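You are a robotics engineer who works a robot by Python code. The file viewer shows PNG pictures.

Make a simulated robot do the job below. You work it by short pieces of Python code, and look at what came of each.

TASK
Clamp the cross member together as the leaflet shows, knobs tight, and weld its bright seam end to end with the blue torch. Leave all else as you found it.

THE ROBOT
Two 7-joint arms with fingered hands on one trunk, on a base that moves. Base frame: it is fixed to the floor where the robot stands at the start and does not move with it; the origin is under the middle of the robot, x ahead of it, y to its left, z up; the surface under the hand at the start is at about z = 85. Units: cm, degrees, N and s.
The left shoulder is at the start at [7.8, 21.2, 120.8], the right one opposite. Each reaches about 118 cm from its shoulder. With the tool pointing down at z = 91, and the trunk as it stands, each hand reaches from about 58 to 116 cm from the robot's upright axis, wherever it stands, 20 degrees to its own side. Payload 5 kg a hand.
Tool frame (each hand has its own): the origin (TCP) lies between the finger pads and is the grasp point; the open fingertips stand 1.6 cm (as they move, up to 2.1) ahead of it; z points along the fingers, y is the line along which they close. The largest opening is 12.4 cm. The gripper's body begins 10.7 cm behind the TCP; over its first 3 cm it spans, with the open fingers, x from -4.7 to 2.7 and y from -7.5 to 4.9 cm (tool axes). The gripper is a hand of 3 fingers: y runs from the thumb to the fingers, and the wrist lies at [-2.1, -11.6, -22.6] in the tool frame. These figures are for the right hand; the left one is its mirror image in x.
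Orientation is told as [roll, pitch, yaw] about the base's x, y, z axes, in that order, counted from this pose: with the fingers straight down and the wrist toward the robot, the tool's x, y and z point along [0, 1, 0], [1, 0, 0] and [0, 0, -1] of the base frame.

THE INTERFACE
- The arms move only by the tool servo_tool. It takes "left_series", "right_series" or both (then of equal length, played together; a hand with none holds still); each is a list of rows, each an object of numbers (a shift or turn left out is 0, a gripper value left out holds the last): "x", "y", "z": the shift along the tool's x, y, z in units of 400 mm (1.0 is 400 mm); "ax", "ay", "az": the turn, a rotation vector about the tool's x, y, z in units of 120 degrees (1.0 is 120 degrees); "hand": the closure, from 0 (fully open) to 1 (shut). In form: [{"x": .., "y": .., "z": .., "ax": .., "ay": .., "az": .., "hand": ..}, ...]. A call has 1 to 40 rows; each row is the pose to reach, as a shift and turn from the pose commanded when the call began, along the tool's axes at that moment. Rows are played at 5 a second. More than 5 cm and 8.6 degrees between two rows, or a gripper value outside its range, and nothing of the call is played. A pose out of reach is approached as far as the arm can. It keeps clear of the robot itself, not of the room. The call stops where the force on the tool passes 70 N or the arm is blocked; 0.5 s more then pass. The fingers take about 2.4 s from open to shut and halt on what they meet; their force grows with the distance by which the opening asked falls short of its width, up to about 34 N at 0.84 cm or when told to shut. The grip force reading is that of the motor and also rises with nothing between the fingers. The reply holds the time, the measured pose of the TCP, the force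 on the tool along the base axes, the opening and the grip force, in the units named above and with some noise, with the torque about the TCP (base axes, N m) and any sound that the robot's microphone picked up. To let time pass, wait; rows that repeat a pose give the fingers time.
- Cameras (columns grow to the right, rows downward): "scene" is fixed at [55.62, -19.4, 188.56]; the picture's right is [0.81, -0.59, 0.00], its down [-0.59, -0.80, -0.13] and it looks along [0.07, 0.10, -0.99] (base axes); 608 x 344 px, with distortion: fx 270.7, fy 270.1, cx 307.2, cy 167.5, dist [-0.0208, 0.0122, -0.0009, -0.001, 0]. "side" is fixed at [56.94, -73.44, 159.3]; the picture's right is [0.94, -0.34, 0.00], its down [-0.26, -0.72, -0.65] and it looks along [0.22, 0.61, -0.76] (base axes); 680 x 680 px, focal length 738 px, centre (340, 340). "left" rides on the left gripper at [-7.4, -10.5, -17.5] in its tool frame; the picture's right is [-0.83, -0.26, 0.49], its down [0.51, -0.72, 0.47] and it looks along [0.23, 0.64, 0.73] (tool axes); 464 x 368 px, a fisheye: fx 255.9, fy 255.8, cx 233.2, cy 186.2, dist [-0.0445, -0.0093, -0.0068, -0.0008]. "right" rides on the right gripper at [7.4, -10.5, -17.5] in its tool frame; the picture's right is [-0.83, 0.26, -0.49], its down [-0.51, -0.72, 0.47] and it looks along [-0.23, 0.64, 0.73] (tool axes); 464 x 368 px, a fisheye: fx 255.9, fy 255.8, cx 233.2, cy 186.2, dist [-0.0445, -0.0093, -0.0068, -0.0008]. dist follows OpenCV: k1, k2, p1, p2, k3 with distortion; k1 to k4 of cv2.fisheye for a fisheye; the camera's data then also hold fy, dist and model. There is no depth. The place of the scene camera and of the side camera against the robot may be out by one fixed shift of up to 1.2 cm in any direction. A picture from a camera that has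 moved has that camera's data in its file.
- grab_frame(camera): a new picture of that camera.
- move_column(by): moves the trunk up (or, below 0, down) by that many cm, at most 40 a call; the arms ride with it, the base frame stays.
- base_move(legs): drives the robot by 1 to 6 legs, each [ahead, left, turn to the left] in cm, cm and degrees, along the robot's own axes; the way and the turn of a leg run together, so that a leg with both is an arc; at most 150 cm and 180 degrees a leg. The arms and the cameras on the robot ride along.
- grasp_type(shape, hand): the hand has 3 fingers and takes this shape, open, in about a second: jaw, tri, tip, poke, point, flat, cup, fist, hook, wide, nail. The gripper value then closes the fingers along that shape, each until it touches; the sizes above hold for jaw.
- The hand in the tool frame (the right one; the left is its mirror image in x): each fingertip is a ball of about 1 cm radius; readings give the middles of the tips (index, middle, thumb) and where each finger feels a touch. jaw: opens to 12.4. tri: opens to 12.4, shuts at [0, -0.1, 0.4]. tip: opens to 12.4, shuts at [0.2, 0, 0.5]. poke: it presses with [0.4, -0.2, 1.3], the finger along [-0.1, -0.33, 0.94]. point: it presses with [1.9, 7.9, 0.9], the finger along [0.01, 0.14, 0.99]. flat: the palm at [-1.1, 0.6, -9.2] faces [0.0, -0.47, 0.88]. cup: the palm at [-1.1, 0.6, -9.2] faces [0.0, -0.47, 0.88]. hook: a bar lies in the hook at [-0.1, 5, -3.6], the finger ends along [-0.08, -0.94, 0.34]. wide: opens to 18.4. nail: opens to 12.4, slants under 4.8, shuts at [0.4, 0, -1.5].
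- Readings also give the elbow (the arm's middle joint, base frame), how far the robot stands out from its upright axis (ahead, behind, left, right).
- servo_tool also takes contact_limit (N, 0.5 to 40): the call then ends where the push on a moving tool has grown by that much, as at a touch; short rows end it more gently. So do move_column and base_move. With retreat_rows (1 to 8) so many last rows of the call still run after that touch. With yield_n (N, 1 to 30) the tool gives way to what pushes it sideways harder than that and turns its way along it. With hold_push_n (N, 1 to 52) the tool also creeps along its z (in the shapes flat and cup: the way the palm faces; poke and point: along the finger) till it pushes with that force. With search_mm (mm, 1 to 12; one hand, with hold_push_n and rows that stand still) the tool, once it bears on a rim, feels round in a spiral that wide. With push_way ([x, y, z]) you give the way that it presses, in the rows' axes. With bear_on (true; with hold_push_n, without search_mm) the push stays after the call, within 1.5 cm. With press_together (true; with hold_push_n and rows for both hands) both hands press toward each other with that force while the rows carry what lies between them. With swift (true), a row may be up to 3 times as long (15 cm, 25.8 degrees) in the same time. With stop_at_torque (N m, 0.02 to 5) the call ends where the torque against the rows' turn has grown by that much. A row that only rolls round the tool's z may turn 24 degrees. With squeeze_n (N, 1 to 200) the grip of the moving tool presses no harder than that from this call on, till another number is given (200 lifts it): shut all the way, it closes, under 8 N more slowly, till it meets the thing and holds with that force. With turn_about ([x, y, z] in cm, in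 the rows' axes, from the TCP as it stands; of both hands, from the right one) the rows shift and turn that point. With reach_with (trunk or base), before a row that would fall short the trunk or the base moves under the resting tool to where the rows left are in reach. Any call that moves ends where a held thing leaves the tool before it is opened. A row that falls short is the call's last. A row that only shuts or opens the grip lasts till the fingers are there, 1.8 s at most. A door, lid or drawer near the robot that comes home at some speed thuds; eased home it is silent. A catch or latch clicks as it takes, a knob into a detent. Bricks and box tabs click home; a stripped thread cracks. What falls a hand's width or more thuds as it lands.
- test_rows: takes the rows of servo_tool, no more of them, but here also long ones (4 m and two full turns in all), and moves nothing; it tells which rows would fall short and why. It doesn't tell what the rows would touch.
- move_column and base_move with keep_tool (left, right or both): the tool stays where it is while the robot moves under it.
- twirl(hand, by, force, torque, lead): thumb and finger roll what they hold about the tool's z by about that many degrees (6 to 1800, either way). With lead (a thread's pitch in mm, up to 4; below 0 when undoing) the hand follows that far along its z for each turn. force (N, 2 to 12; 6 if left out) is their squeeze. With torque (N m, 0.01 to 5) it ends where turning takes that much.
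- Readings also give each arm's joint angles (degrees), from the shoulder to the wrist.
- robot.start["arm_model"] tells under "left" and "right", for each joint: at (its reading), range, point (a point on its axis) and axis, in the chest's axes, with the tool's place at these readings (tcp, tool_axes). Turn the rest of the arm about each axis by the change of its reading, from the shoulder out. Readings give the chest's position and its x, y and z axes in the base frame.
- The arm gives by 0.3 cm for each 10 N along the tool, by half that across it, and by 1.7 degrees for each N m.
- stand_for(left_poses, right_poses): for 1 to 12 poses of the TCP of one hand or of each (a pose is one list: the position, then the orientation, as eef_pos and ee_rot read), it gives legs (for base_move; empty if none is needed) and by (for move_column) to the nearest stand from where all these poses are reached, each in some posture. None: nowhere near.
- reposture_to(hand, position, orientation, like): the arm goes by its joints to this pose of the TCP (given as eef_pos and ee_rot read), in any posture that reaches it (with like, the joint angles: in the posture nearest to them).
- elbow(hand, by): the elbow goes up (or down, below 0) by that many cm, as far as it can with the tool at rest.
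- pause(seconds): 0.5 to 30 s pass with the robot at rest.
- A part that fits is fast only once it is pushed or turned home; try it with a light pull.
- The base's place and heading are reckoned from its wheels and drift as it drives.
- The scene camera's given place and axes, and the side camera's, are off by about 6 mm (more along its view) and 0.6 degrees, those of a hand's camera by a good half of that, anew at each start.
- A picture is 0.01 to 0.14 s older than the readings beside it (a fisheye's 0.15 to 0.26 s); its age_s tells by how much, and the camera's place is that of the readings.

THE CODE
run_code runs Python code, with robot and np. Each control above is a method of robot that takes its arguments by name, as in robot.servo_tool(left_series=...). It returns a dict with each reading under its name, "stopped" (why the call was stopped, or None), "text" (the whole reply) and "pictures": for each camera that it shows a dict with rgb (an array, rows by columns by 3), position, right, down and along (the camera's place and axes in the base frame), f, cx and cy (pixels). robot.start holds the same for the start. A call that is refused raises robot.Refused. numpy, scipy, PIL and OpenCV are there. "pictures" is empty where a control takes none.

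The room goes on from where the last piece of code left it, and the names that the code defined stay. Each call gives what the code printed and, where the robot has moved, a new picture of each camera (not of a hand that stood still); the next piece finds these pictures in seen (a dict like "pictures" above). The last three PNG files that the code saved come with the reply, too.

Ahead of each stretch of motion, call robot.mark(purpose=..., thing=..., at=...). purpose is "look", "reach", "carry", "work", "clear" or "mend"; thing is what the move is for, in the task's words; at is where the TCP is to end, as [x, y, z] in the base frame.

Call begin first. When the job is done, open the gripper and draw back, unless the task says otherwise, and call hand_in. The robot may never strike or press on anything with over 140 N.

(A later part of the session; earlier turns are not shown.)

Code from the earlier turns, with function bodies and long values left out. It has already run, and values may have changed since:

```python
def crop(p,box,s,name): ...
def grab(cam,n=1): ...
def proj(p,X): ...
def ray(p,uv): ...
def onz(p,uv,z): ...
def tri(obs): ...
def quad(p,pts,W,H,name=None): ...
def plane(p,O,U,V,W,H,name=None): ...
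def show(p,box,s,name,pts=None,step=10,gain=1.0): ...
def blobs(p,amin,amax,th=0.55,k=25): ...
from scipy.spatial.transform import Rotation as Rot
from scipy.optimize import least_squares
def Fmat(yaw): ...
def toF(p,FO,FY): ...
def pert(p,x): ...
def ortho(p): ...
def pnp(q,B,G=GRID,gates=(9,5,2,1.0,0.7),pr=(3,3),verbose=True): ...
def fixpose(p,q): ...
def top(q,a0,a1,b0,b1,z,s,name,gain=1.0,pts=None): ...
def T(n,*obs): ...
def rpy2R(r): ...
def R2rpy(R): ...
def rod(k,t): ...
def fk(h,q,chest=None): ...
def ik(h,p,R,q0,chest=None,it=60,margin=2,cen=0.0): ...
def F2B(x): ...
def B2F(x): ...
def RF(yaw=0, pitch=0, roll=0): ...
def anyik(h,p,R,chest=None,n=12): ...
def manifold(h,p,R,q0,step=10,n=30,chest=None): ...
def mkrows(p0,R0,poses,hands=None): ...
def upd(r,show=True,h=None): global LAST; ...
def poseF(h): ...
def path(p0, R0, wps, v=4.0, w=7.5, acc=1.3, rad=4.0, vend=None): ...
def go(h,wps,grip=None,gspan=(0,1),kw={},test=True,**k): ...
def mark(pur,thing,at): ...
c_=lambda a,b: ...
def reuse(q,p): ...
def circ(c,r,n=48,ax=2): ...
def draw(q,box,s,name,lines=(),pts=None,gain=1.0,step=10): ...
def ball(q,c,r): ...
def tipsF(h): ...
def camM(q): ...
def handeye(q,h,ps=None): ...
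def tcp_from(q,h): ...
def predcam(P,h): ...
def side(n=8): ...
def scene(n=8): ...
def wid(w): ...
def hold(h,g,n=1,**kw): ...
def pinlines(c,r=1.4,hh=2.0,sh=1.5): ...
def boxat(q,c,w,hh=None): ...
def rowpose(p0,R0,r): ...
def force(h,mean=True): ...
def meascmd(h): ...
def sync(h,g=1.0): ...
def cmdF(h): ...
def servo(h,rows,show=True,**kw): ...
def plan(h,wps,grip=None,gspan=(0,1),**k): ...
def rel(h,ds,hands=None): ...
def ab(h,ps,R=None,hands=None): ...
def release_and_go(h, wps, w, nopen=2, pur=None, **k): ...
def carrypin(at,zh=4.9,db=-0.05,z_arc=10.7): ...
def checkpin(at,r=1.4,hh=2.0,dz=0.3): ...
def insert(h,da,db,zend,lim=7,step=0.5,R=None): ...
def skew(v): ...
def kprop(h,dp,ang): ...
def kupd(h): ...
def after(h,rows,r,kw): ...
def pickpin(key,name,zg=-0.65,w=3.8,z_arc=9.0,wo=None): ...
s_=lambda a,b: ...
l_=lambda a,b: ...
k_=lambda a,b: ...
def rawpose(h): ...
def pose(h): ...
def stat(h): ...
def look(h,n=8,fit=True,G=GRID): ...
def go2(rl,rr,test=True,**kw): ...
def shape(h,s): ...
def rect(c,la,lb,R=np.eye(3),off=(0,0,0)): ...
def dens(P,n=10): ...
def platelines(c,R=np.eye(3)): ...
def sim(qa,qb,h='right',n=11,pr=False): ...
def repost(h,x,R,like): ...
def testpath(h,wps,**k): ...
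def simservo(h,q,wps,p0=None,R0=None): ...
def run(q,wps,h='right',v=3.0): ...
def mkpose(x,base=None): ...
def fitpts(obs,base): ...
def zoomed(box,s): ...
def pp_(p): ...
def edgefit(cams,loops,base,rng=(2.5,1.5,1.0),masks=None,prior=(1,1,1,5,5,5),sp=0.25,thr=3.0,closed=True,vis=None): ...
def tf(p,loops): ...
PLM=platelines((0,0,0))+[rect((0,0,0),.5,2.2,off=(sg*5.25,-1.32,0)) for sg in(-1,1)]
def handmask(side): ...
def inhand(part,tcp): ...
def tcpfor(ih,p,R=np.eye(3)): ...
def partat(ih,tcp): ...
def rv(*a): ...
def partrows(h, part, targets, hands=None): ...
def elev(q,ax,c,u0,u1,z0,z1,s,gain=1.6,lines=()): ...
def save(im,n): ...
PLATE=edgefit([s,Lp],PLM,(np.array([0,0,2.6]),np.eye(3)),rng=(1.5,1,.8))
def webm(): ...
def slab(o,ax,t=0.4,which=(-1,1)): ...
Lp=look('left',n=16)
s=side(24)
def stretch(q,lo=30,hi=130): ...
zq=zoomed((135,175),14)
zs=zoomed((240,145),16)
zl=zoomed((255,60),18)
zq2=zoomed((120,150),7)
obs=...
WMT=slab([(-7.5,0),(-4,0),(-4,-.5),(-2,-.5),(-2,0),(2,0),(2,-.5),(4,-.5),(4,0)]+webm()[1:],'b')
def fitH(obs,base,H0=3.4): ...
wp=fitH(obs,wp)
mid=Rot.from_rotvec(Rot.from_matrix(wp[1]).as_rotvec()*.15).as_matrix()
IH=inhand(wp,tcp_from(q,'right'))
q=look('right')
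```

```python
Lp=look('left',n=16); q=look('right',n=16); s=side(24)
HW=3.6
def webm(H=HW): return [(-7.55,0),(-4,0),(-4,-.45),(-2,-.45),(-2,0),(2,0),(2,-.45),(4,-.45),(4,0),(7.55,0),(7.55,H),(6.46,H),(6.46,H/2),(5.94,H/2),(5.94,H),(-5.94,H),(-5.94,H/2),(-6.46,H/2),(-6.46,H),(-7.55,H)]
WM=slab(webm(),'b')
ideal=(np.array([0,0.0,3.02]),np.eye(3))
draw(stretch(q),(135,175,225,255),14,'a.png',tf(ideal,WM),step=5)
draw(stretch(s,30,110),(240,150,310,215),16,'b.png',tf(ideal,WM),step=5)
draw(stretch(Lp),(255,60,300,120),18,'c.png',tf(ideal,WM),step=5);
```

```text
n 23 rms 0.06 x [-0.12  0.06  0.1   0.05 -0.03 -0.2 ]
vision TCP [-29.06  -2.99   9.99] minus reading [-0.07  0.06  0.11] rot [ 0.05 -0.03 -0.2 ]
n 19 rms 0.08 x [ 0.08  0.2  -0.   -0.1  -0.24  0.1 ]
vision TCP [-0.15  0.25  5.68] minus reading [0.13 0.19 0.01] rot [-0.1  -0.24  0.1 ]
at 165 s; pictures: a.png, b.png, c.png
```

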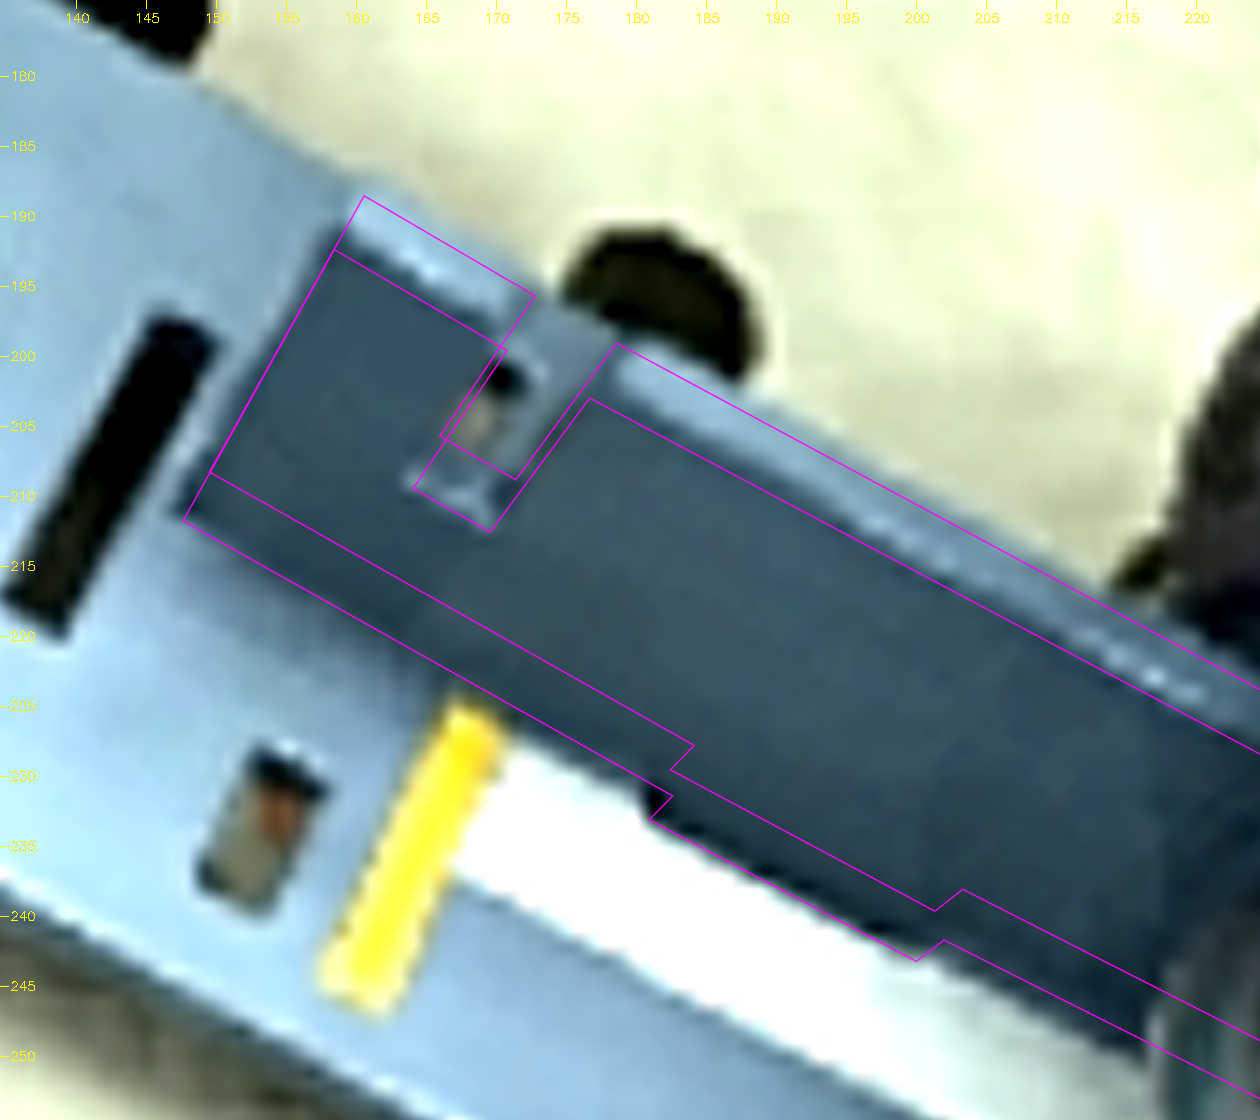

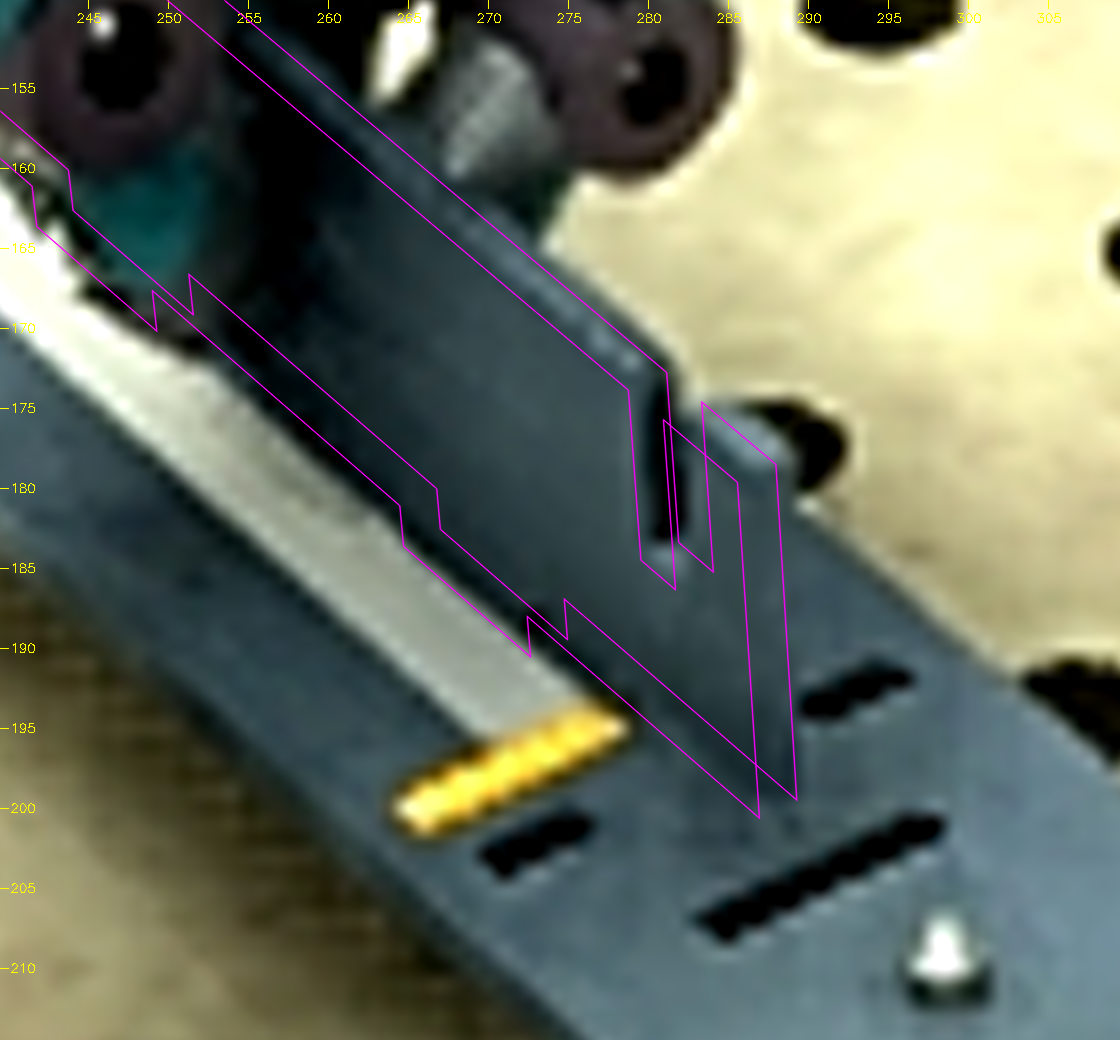

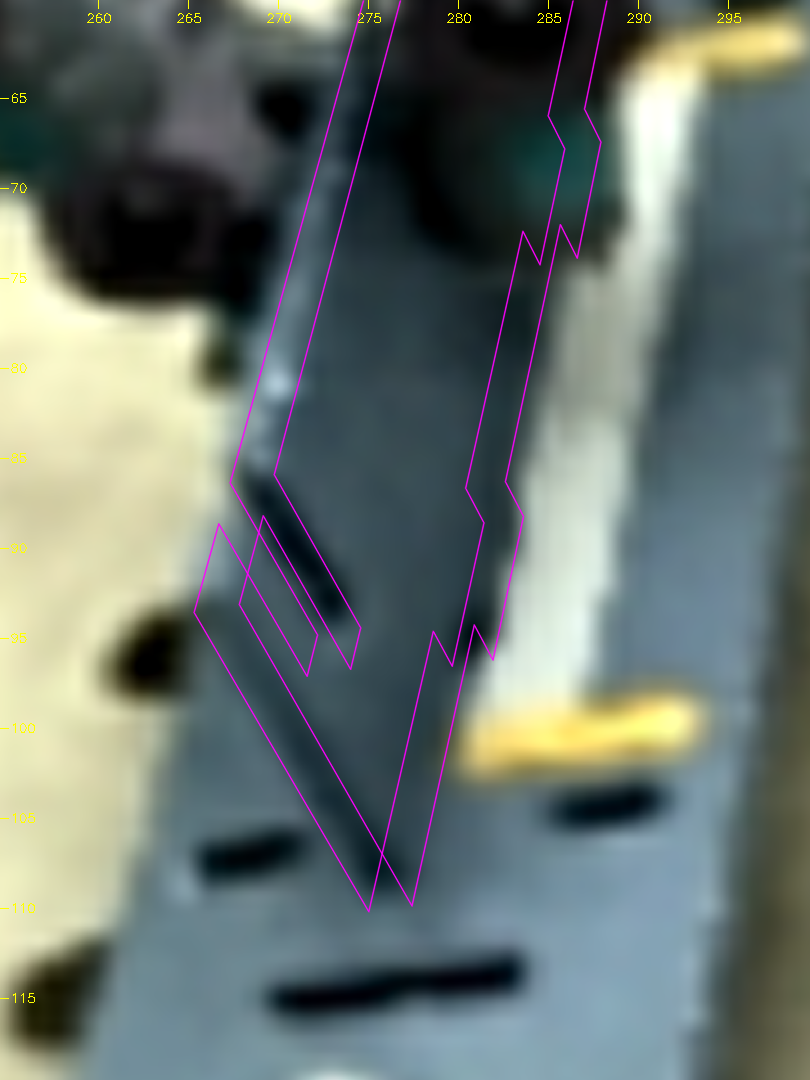

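```python
print(cmdF('right'))
servo('right',rel('right',[(0,-.1,0.05),(0,-.11,-.15),(0,-.11,-.35),(0,-.11,-.55),(0,-.11,-.75),(0,-.11,-.9)]),contact_limit=9)
q=look('right'); print('web',pp_(partat(IH,tcp_from(q,'right'))))
```

```text
[-0.2   0.02  5.67]
STOPPED: stopped in row 5 (right hand): the force on the tool changed by as much as was asked; the commanded pose now lies on the row's line, as far along as the tool got
  | right_touch: [[1.17, 0.01, 0.47], [-1.35, 0.03, 0.37], [0.01, -0.36, 0.32]] | right joints allow a turn about the tool's z of: [120.0, -210.0] | stopped in row 5 (right hand): the force on the tool changed by as much as was asked; the commanded pose now lies on the row's line, as far along as the tool got
right t=166.8 F[-0.32  0.03  5.67] rpy[ 0.  -2.  -0.6] force(F)[1.29 0.42 1.3 ] tq[0.   0.   0.03] w=0.0 g=25.3 q=[113, 22, -86, 102, 50, -76, 66] elbF[ 39. -36.  26.]
n 20 rms 0.09 x [ 0.11  0.2   0.01 -0.16 -0.23  0.23]
vision TCP [-0.19  0.21  5.68] minus reading [0.13 0.18 0.01] rot [-0.16 -0.23  0.23]
web [-0.08  0.05  2.99] rot [0.14 0.07 0.31]
at 167 s; pictures: scene, side
```

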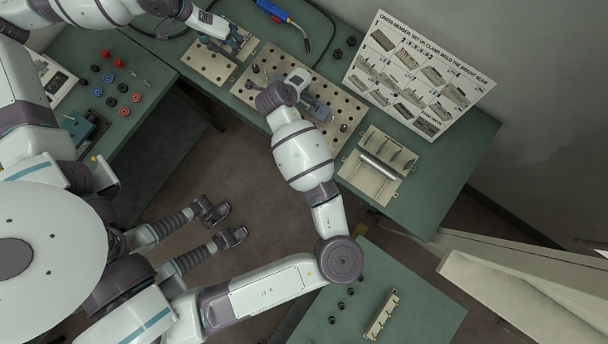

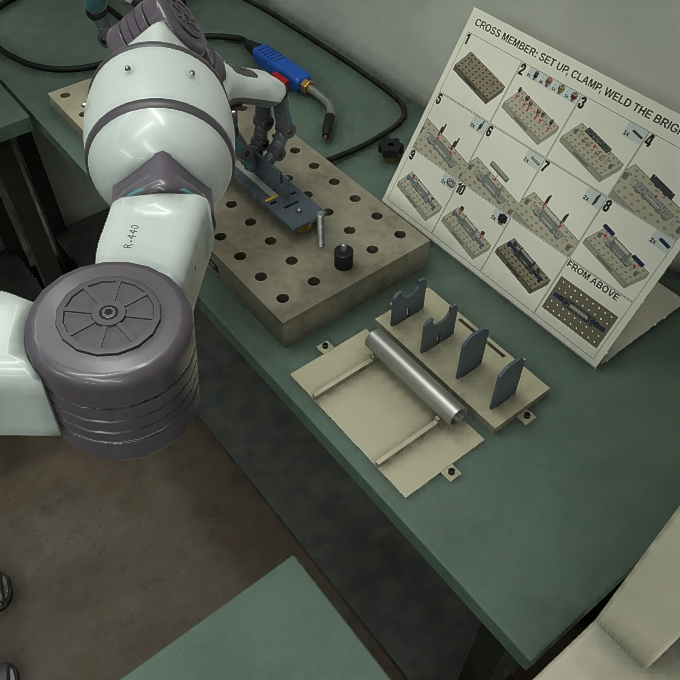

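```python
mark('work','web plate',(0,0,5.25))
r=servo('right',[{'x':0.0}]*3,hold_push_n=9,search_mm=3)
q=look('right'); print('web',pp_(partat(IH,tcp_from(q,'right'))))
Lp=look('left',n=8); s=side(12)
ideal=(np.array([0,0.0,2.6]),np.eye(3))
draw(stretch(q),(135,175,225,255),12,'a.png',tf(ideal,WM),step=5)
draw(stretch(s,30,110),(240,150,310,215),14,'b.png',tf(ideal,WM),step=5)
draw(stretch(Lp),(255,60,300,120),14,'c.png',tf(ideal,WM),step=5);
```

```text
STOPPED: stopped in row 3 (right hand): it sank and bears again, or is held from two sides; the commanded pose is now the measured one
  | left_mean force: [-0.02, 0.02, 0.01] | right_mean force: [0.62, 0.14, 4.06] | right_touch: [[1.36, -0.04, 0.56], [-1.18, 0.06, 0.38], [0.24, -0.38, 0.45]] | right joints allow a turn about the tool's z of: [120.0, -210.0] | the right tool went since the first touch: [0.12, -0.01, -0.52] | stopped in row 3 (right hand): it sank and bears again, or is held from two sides; the commanded pose is now the measured one
right t=181.3 F[-0.01  0.22  5.17] rpy[ 0.  -2.  -1.9] force(F)[0.06 0.63 4.06] tq[-0.01 -0.02 -0.01] w=0.0 g=24.4 q=[112, 22, -84, 102, 48, -77, 66] elbF[ 38. -36.  24.]
n 19 rms 0.07 x [-0.07  0.18  0.03 -0.47 -0.23  0.22]
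vision TCP [-0.05  0.29  5.14] minus reading [-0.05  0.06 -0.03] rot [-0.47 -0.23  0.22]
web [0.05 0.11 2.45] rot [-0.17  0.06 -1.  ]
n 23 rms 0.07 x [-0.22  0.06 -0.05  0.11 -0.05 -0.19]
vision TCP [-29.05  -3.04  10.  ] minus reading [-0.17  0.08 -0.02] rot [ 0.11 -0.05 -0.19]
at 181 s; pictures: scene, right, side, a.png, b.png, c.png
```

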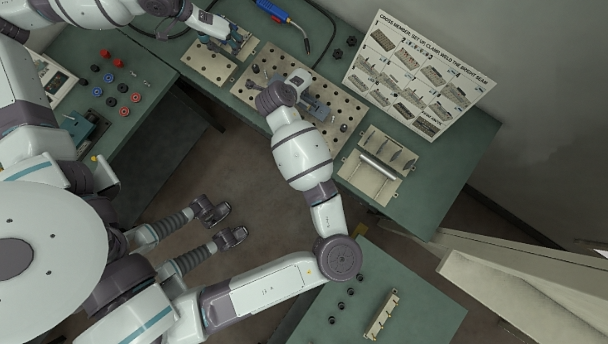

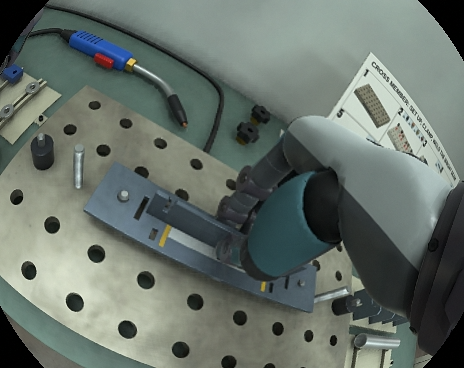

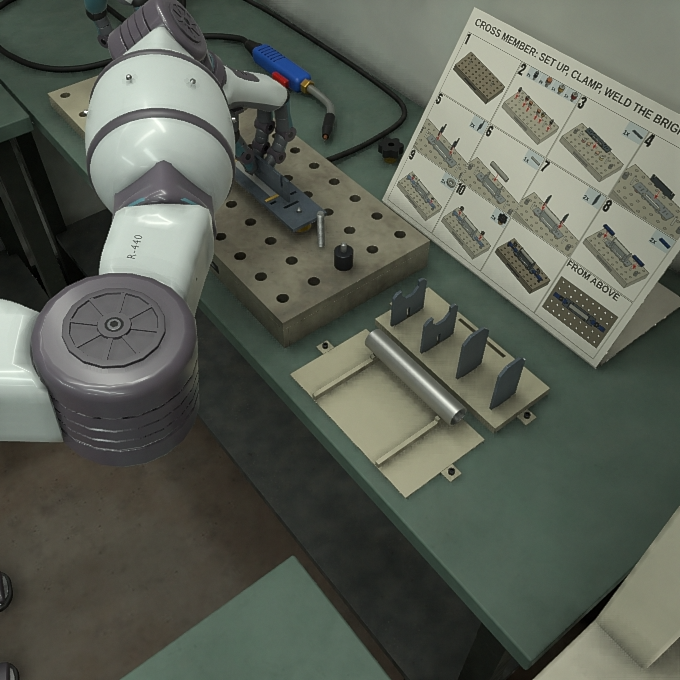

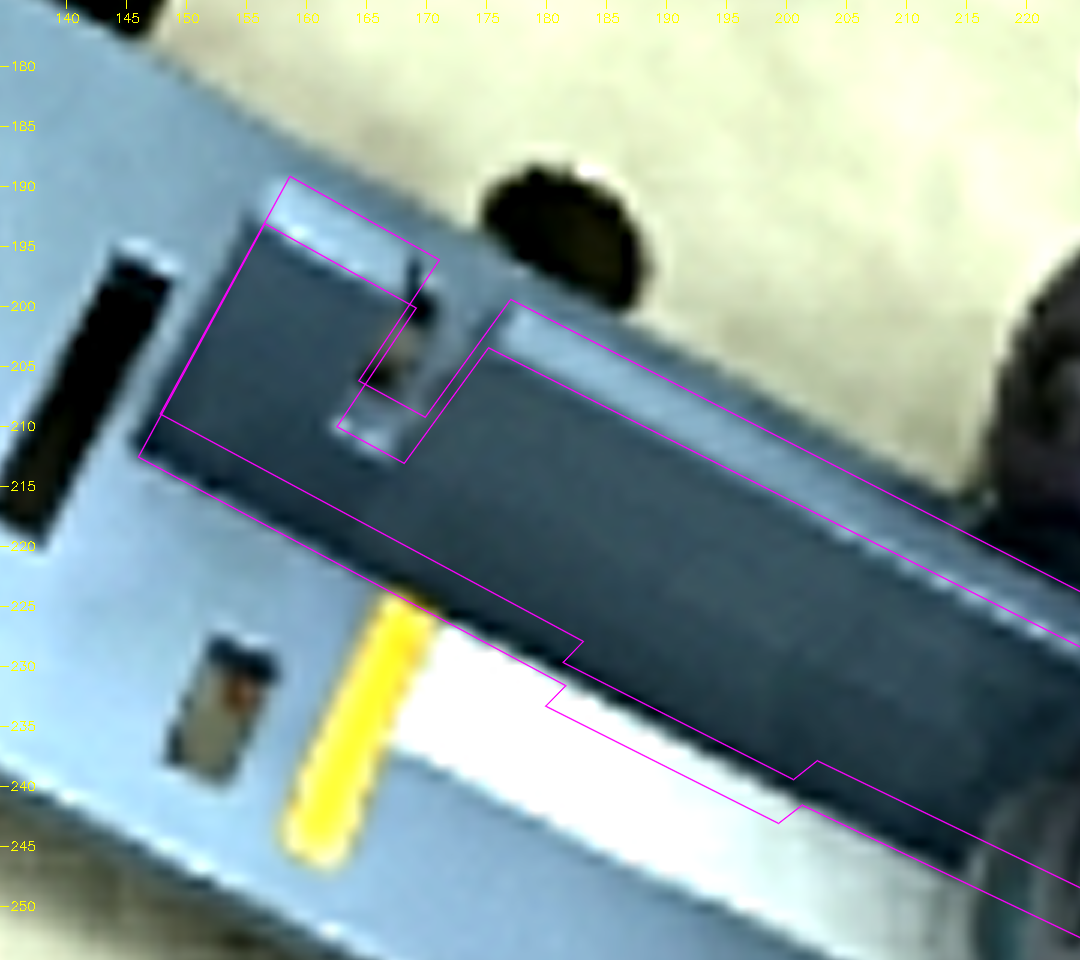

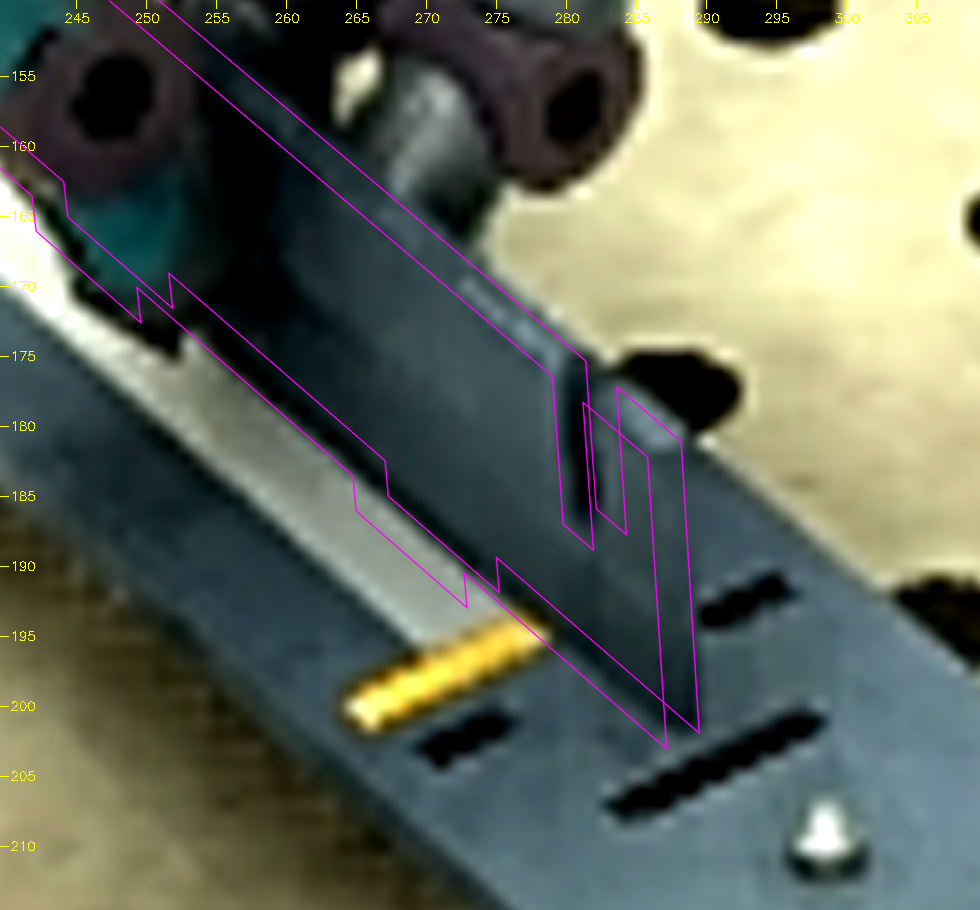

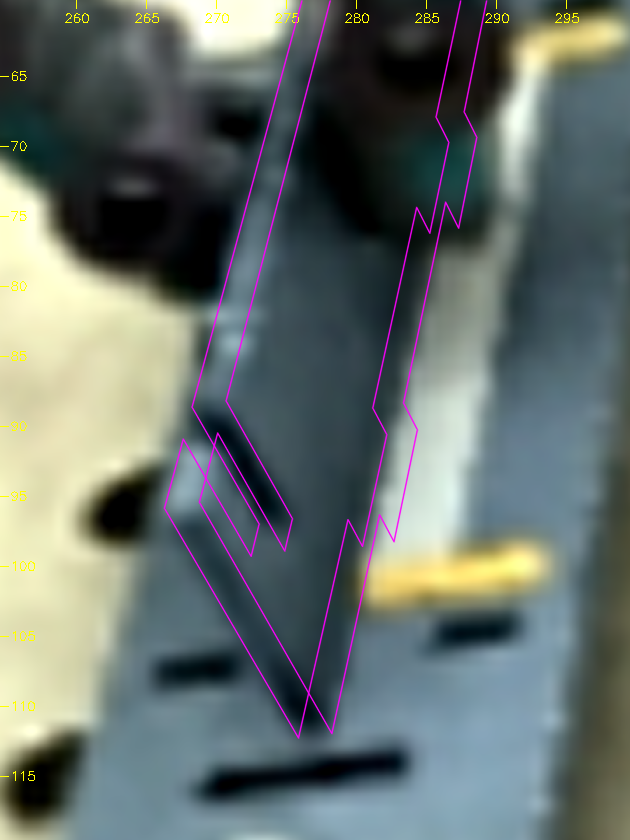

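```python
import inspect
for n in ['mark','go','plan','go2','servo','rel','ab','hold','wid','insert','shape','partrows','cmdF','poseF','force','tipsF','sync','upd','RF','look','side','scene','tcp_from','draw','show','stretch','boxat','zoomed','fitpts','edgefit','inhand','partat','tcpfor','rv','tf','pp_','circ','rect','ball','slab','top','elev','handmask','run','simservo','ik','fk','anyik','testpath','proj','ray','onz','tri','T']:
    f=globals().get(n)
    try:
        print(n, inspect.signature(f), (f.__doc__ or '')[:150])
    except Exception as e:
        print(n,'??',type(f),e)
print(cmdF('right'),poseF('right'))
print(WM)
```

```text
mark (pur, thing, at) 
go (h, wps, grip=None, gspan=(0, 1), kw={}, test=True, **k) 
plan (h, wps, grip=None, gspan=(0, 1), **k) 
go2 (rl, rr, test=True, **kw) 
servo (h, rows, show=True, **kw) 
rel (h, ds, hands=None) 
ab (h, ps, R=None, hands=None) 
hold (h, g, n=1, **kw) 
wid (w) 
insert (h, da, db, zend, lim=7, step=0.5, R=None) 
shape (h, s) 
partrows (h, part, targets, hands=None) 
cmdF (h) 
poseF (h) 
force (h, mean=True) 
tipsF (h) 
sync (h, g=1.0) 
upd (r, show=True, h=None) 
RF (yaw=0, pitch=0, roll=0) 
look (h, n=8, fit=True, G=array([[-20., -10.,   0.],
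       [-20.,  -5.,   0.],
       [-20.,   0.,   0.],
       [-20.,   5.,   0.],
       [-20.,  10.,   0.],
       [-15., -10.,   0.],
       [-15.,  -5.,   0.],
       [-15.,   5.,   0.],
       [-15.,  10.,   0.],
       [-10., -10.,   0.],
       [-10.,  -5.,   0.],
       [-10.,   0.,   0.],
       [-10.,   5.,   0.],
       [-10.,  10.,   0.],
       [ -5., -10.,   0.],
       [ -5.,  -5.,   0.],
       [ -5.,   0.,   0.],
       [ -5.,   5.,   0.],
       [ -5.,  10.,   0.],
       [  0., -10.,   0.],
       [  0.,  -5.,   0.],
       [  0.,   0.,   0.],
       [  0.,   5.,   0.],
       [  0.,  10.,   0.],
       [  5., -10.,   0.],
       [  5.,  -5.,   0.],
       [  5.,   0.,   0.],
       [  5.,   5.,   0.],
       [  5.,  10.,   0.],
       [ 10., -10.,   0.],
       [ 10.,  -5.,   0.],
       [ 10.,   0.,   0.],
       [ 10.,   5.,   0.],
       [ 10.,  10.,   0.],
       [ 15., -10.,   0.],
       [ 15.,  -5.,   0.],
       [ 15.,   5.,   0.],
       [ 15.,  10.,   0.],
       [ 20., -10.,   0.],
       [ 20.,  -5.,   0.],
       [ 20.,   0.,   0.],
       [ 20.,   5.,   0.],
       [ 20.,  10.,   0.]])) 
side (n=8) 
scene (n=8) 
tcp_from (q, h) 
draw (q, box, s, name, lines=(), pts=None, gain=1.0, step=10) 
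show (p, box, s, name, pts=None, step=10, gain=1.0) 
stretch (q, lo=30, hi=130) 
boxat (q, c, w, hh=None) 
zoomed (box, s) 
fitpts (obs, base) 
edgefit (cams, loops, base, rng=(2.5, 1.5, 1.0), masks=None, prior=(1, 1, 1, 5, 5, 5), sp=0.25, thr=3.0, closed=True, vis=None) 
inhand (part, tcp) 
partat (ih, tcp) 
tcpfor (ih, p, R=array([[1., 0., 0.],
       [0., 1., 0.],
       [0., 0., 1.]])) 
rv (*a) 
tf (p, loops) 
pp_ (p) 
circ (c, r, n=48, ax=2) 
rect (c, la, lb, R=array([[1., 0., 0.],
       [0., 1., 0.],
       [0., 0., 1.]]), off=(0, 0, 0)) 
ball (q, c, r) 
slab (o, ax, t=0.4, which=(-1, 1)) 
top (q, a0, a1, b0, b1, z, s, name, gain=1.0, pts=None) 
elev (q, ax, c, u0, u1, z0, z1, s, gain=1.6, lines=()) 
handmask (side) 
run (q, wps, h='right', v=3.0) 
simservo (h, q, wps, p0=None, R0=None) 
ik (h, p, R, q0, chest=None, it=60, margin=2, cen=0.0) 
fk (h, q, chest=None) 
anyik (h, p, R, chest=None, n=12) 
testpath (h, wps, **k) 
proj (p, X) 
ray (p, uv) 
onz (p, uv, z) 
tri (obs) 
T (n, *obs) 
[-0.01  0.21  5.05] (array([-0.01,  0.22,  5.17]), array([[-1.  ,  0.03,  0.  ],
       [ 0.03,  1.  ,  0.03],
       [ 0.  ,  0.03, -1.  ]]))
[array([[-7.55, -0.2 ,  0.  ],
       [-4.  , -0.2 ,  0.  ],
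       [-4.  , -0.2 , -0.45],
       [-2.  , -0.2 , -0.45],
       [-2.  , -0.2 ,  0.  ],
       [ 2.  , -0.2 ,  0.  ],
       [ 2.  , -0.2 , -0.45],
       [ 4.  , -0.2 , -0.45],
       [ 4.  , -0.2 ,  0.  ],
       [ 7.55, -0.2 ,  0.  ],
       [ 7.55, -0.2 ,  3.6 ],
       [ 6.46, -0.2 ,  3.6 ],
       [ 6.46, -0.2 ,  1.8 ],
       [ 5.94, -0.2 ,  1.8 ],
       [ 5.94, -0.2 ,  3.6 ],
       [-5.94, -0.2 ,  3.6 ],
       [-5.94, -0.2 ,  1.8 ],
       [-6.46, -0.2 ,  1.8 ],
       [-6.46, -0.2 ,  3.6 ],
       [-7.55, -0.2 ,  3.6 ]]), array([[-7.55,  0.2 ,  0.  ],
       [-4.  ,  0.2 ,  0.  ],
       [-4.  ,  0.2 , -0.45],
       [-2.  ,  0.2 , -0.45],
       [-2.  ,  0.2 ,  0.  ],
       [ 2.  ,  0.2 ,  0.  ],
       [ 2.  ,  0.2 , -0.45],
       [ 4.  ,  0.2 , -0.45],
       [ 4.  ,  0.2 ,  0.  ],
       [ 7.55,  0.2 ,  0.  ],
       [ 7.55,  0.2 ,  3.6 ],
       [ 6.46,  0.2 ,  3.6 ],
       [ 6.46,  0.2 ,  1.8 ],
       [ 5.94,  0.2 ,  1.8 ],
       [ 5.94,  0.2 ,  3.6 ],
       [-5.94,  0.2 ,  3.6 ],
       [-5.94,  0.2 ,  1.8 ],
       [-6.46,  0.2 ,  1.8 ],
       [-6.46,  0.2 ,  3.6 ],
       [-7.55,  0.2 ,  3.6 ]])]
at 181 s; pictures: none, as the robot has not moved
```

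```python
Sq=side(8); Cq=scene(8); Lp=look('left'); Rq=look('right')
print(Sq.keys())
from PIL import Image
def sv(q,name,s=1):
    im=Image.fromarray(np.clip(q['rgb'],0,255).astype(np.uint8)); 
    im=im.resize((int(im.width*s),int(im.height*s)),Image.LANCZOS); im.save(name)
sv(Sq,'/tmp/a.png',1.6); sv(Cq,'/tmp/b.png',2); sv(Rq,'/tmp/c.png',2)
import os
print(os.getcwd(), [f for f in os.listdir('.') if f.endswith('png')][:80])
```

```text
n 23 rms 0.07 x [-0.22  0.07 -0.05  0.11 -0.05 -0.2 ]
vision TCP [-29.05  -3.04  10.  ] minus reading [-0.17  0.08 -0.02] rot [ 0.11 -0.05 -0.2 ]
n 19 rms 0.07 x [-0.08  0.18  0.03 -0.47 -0.24  0.22]
vision TCP [-0.05  0.29  5.14] minus reading [-0.05  0.06 -0.03] rot [-0.47 -0.24  0.22]
dict_keys(['position', 'right', 'down', 'along', 'f', 'cx', 'cy', 'age_s', 'rgb', 'cam', 'obs'])
/workdir/runs/start0 ['a.png', 'c.png', 'b.png']
at 181 s; pictures: a.png, b.png, c.png
```

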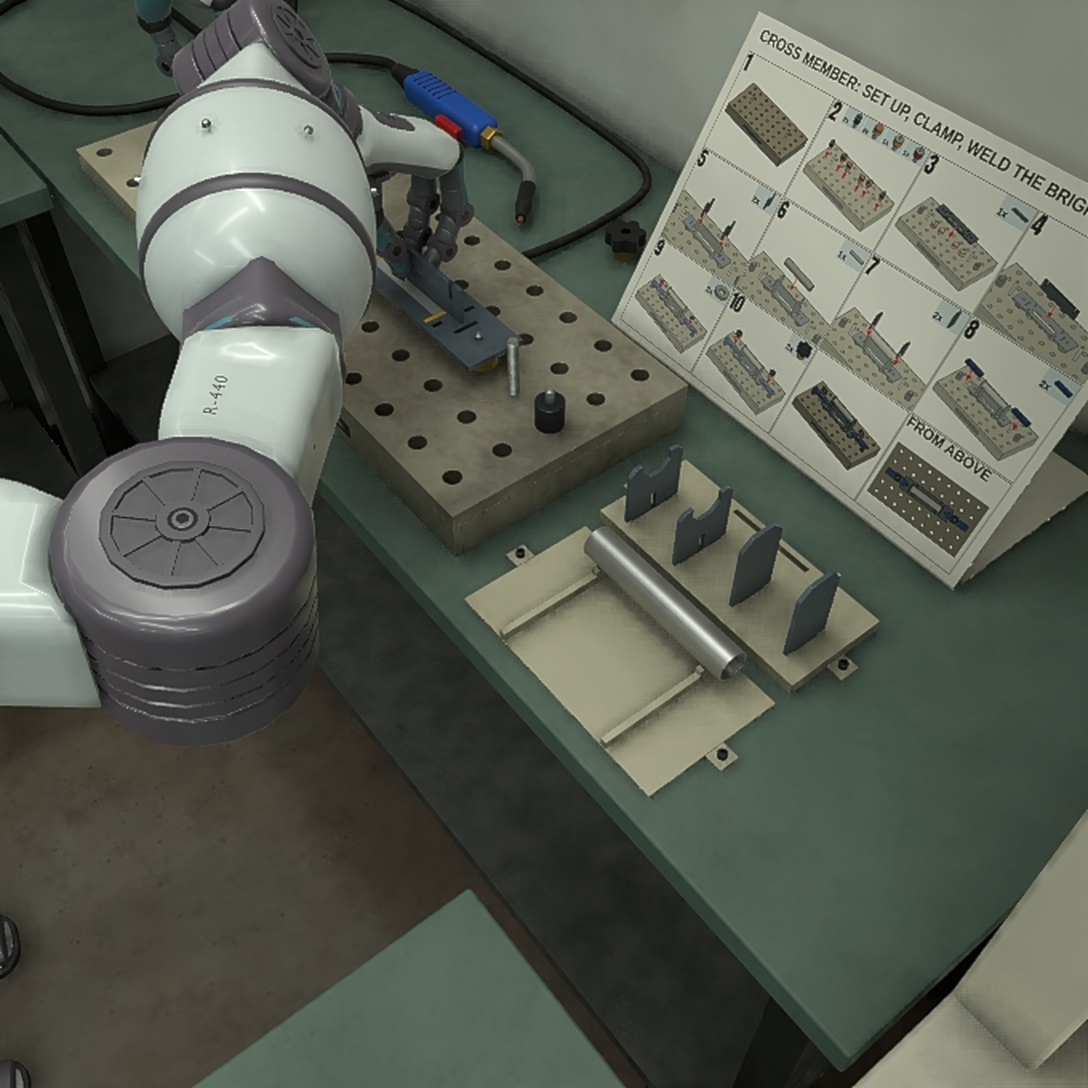

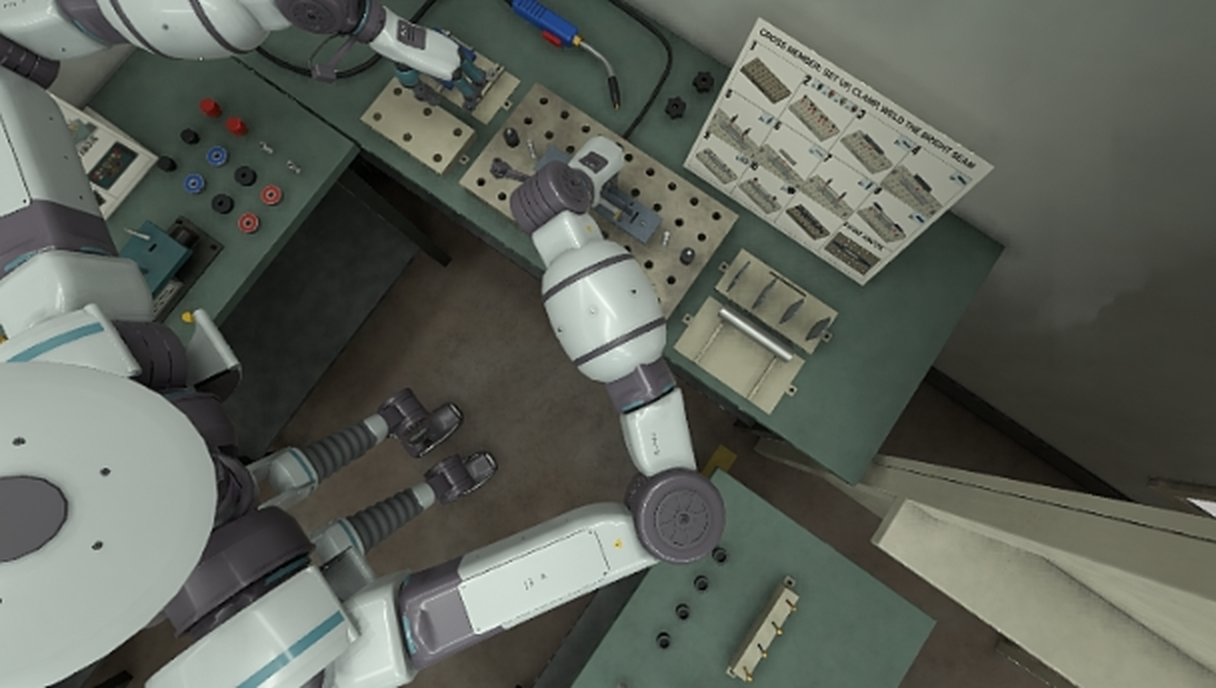

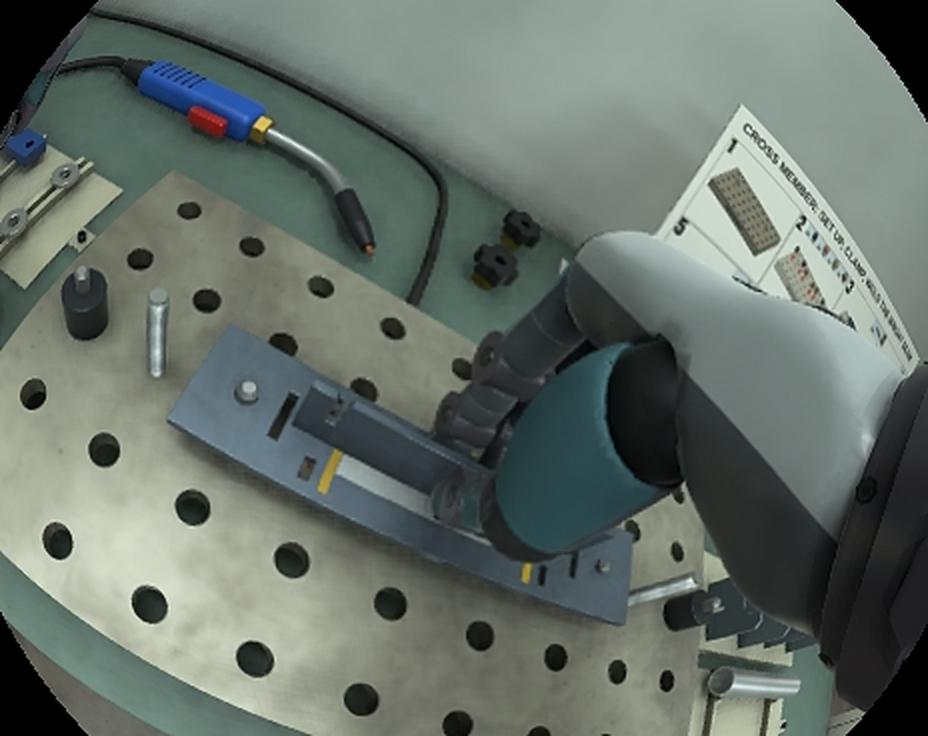

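```python
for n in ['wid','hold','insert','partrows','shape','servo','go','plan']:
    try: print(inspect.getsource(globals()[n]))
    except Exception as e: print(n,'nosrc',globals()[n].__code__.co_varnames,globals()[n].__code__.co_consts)
print(wid(2.5),wid(7.3),wid(12.4))
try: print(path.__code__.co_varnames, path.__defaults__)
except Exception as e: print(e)
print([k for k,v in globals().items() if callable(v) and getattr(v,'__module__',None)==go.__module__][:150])
```

```text
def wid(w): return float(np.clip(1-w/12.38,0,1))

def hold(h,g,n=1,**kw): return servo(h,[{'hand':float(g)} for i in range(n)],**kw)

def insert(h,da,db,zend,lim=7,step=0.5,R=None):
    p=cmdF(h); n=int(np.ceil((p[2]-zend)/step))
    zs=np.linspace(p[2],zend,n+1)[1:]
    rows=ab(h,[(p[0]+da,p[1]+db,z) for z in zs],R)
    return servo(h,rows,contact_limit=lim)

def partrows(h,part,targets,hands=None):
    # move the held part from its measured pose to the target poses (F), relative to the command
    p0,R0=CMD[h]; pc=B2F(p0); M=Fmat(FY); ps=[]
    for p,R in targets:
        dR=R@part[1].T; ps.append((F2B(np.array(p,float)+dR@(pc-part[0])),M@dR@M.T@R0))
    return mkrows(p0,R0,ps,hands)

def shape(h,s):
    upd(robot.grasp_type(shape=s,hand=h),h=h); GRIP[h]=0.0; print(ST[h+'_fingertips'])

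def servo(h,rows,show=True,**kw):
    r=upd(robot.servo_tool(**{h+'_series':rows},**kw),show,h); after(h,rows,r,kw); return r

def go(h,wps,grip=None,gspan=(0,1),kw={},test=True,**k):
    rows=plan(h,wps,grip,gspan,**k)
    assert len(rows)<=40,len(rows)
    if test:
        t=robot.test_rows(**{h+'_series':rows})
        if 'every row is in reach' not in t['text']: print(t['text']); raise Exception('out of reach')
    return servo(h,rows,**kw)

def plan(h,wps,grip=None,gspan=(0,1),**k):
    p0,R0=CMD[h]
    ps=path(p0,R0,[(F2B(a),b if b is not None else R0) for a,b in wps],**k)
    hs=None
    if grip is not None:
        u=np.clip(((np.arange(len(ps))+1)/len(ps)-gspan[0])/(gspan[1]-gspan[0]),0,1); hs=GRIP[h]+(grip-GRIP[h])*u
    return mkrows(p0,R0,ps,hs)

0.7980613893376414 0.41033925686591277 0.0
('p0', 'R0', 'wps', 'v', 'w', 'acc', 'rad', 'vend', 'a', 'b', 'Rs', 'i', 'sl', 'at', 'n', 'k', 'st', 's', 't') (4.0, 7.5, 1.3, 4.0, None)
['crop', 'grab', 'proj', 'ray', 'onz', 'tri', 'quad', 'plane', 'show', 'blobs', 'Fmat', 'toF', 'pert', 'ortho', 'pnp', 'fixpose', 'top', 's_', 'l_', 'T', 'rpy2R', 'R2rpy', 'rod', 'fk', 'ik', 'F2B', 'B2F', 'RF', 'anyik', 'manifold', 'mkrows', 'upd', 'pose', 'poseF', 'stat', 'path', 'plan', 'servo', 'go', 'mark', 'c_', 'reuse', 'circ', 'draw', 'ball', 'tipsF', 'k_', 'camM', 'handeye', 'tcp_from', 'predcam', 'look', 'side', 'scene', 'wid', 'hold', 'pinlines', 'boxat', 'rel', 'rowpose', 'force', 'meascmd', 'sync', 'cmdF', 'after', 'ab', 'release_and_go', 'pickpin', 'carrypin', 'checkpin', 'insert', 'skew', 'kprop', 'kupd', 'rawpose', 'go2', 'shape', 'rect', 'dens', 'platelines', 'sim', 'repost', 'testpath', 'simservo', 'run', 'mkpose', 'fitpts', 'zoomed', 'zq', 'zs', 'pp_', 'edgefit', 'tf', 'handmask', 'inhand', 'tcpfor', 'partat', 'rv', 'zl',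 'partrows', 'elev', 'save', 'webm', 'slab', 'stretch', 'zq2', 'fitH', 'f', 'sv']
at 181 s; pictures: none, as the robot has not moved
```

```python
def saddle(W=5.5,H=5.9,nb=4.1,r=1.45,sd=1.8,sw=0.52,t=0.4,tb=1.7,tw=0.9,tl=0.45):
    arc=[(r*np.cos(x),nb+r-r*np.sin(x)) for x in np.linspace(0,np.pi,11)]
    o=[(-W/2,0),(-tb-tw/2,0),(-tb-tw/2,-tl),(-tb+tw/2,-tl),(-tb+tw/2,0),(-sw/2,0),(-sw/2,sd),(sw/2,sd),(sw/2,0),(tb-tw/2,0),(tb-tw/2,-tl),(tb+tw/2,-tl),(tb+tw/2,0),(W/2,0),(W/2,H),(r,H)]+arc+[(-r,H),(-W/2,H)]
    return [np.array([(s*t/2,u,z) for u,z in o]) for s in (-1,1)]
SM=saddle()
I3=np.eye(3)
S16=side(24)
L=[]
for a in (29.85,35.65): L+=tf((np.array([a,2.95,-3.8]),I3),SM)
draw(S16,boxat(S16,(33,3,-1),50),10,'a.png',lines=L,gain=1.5)
draw(S16,boxat(S16,(33,3,-1),50),10,'b.png',gain=1.5)
draw(S16,boxat(S16,(44,3,-0.5),55),10,'c.png',gain=1.5)
```

```text
at 181 s; pictures: a.png, b.png, c.png
```

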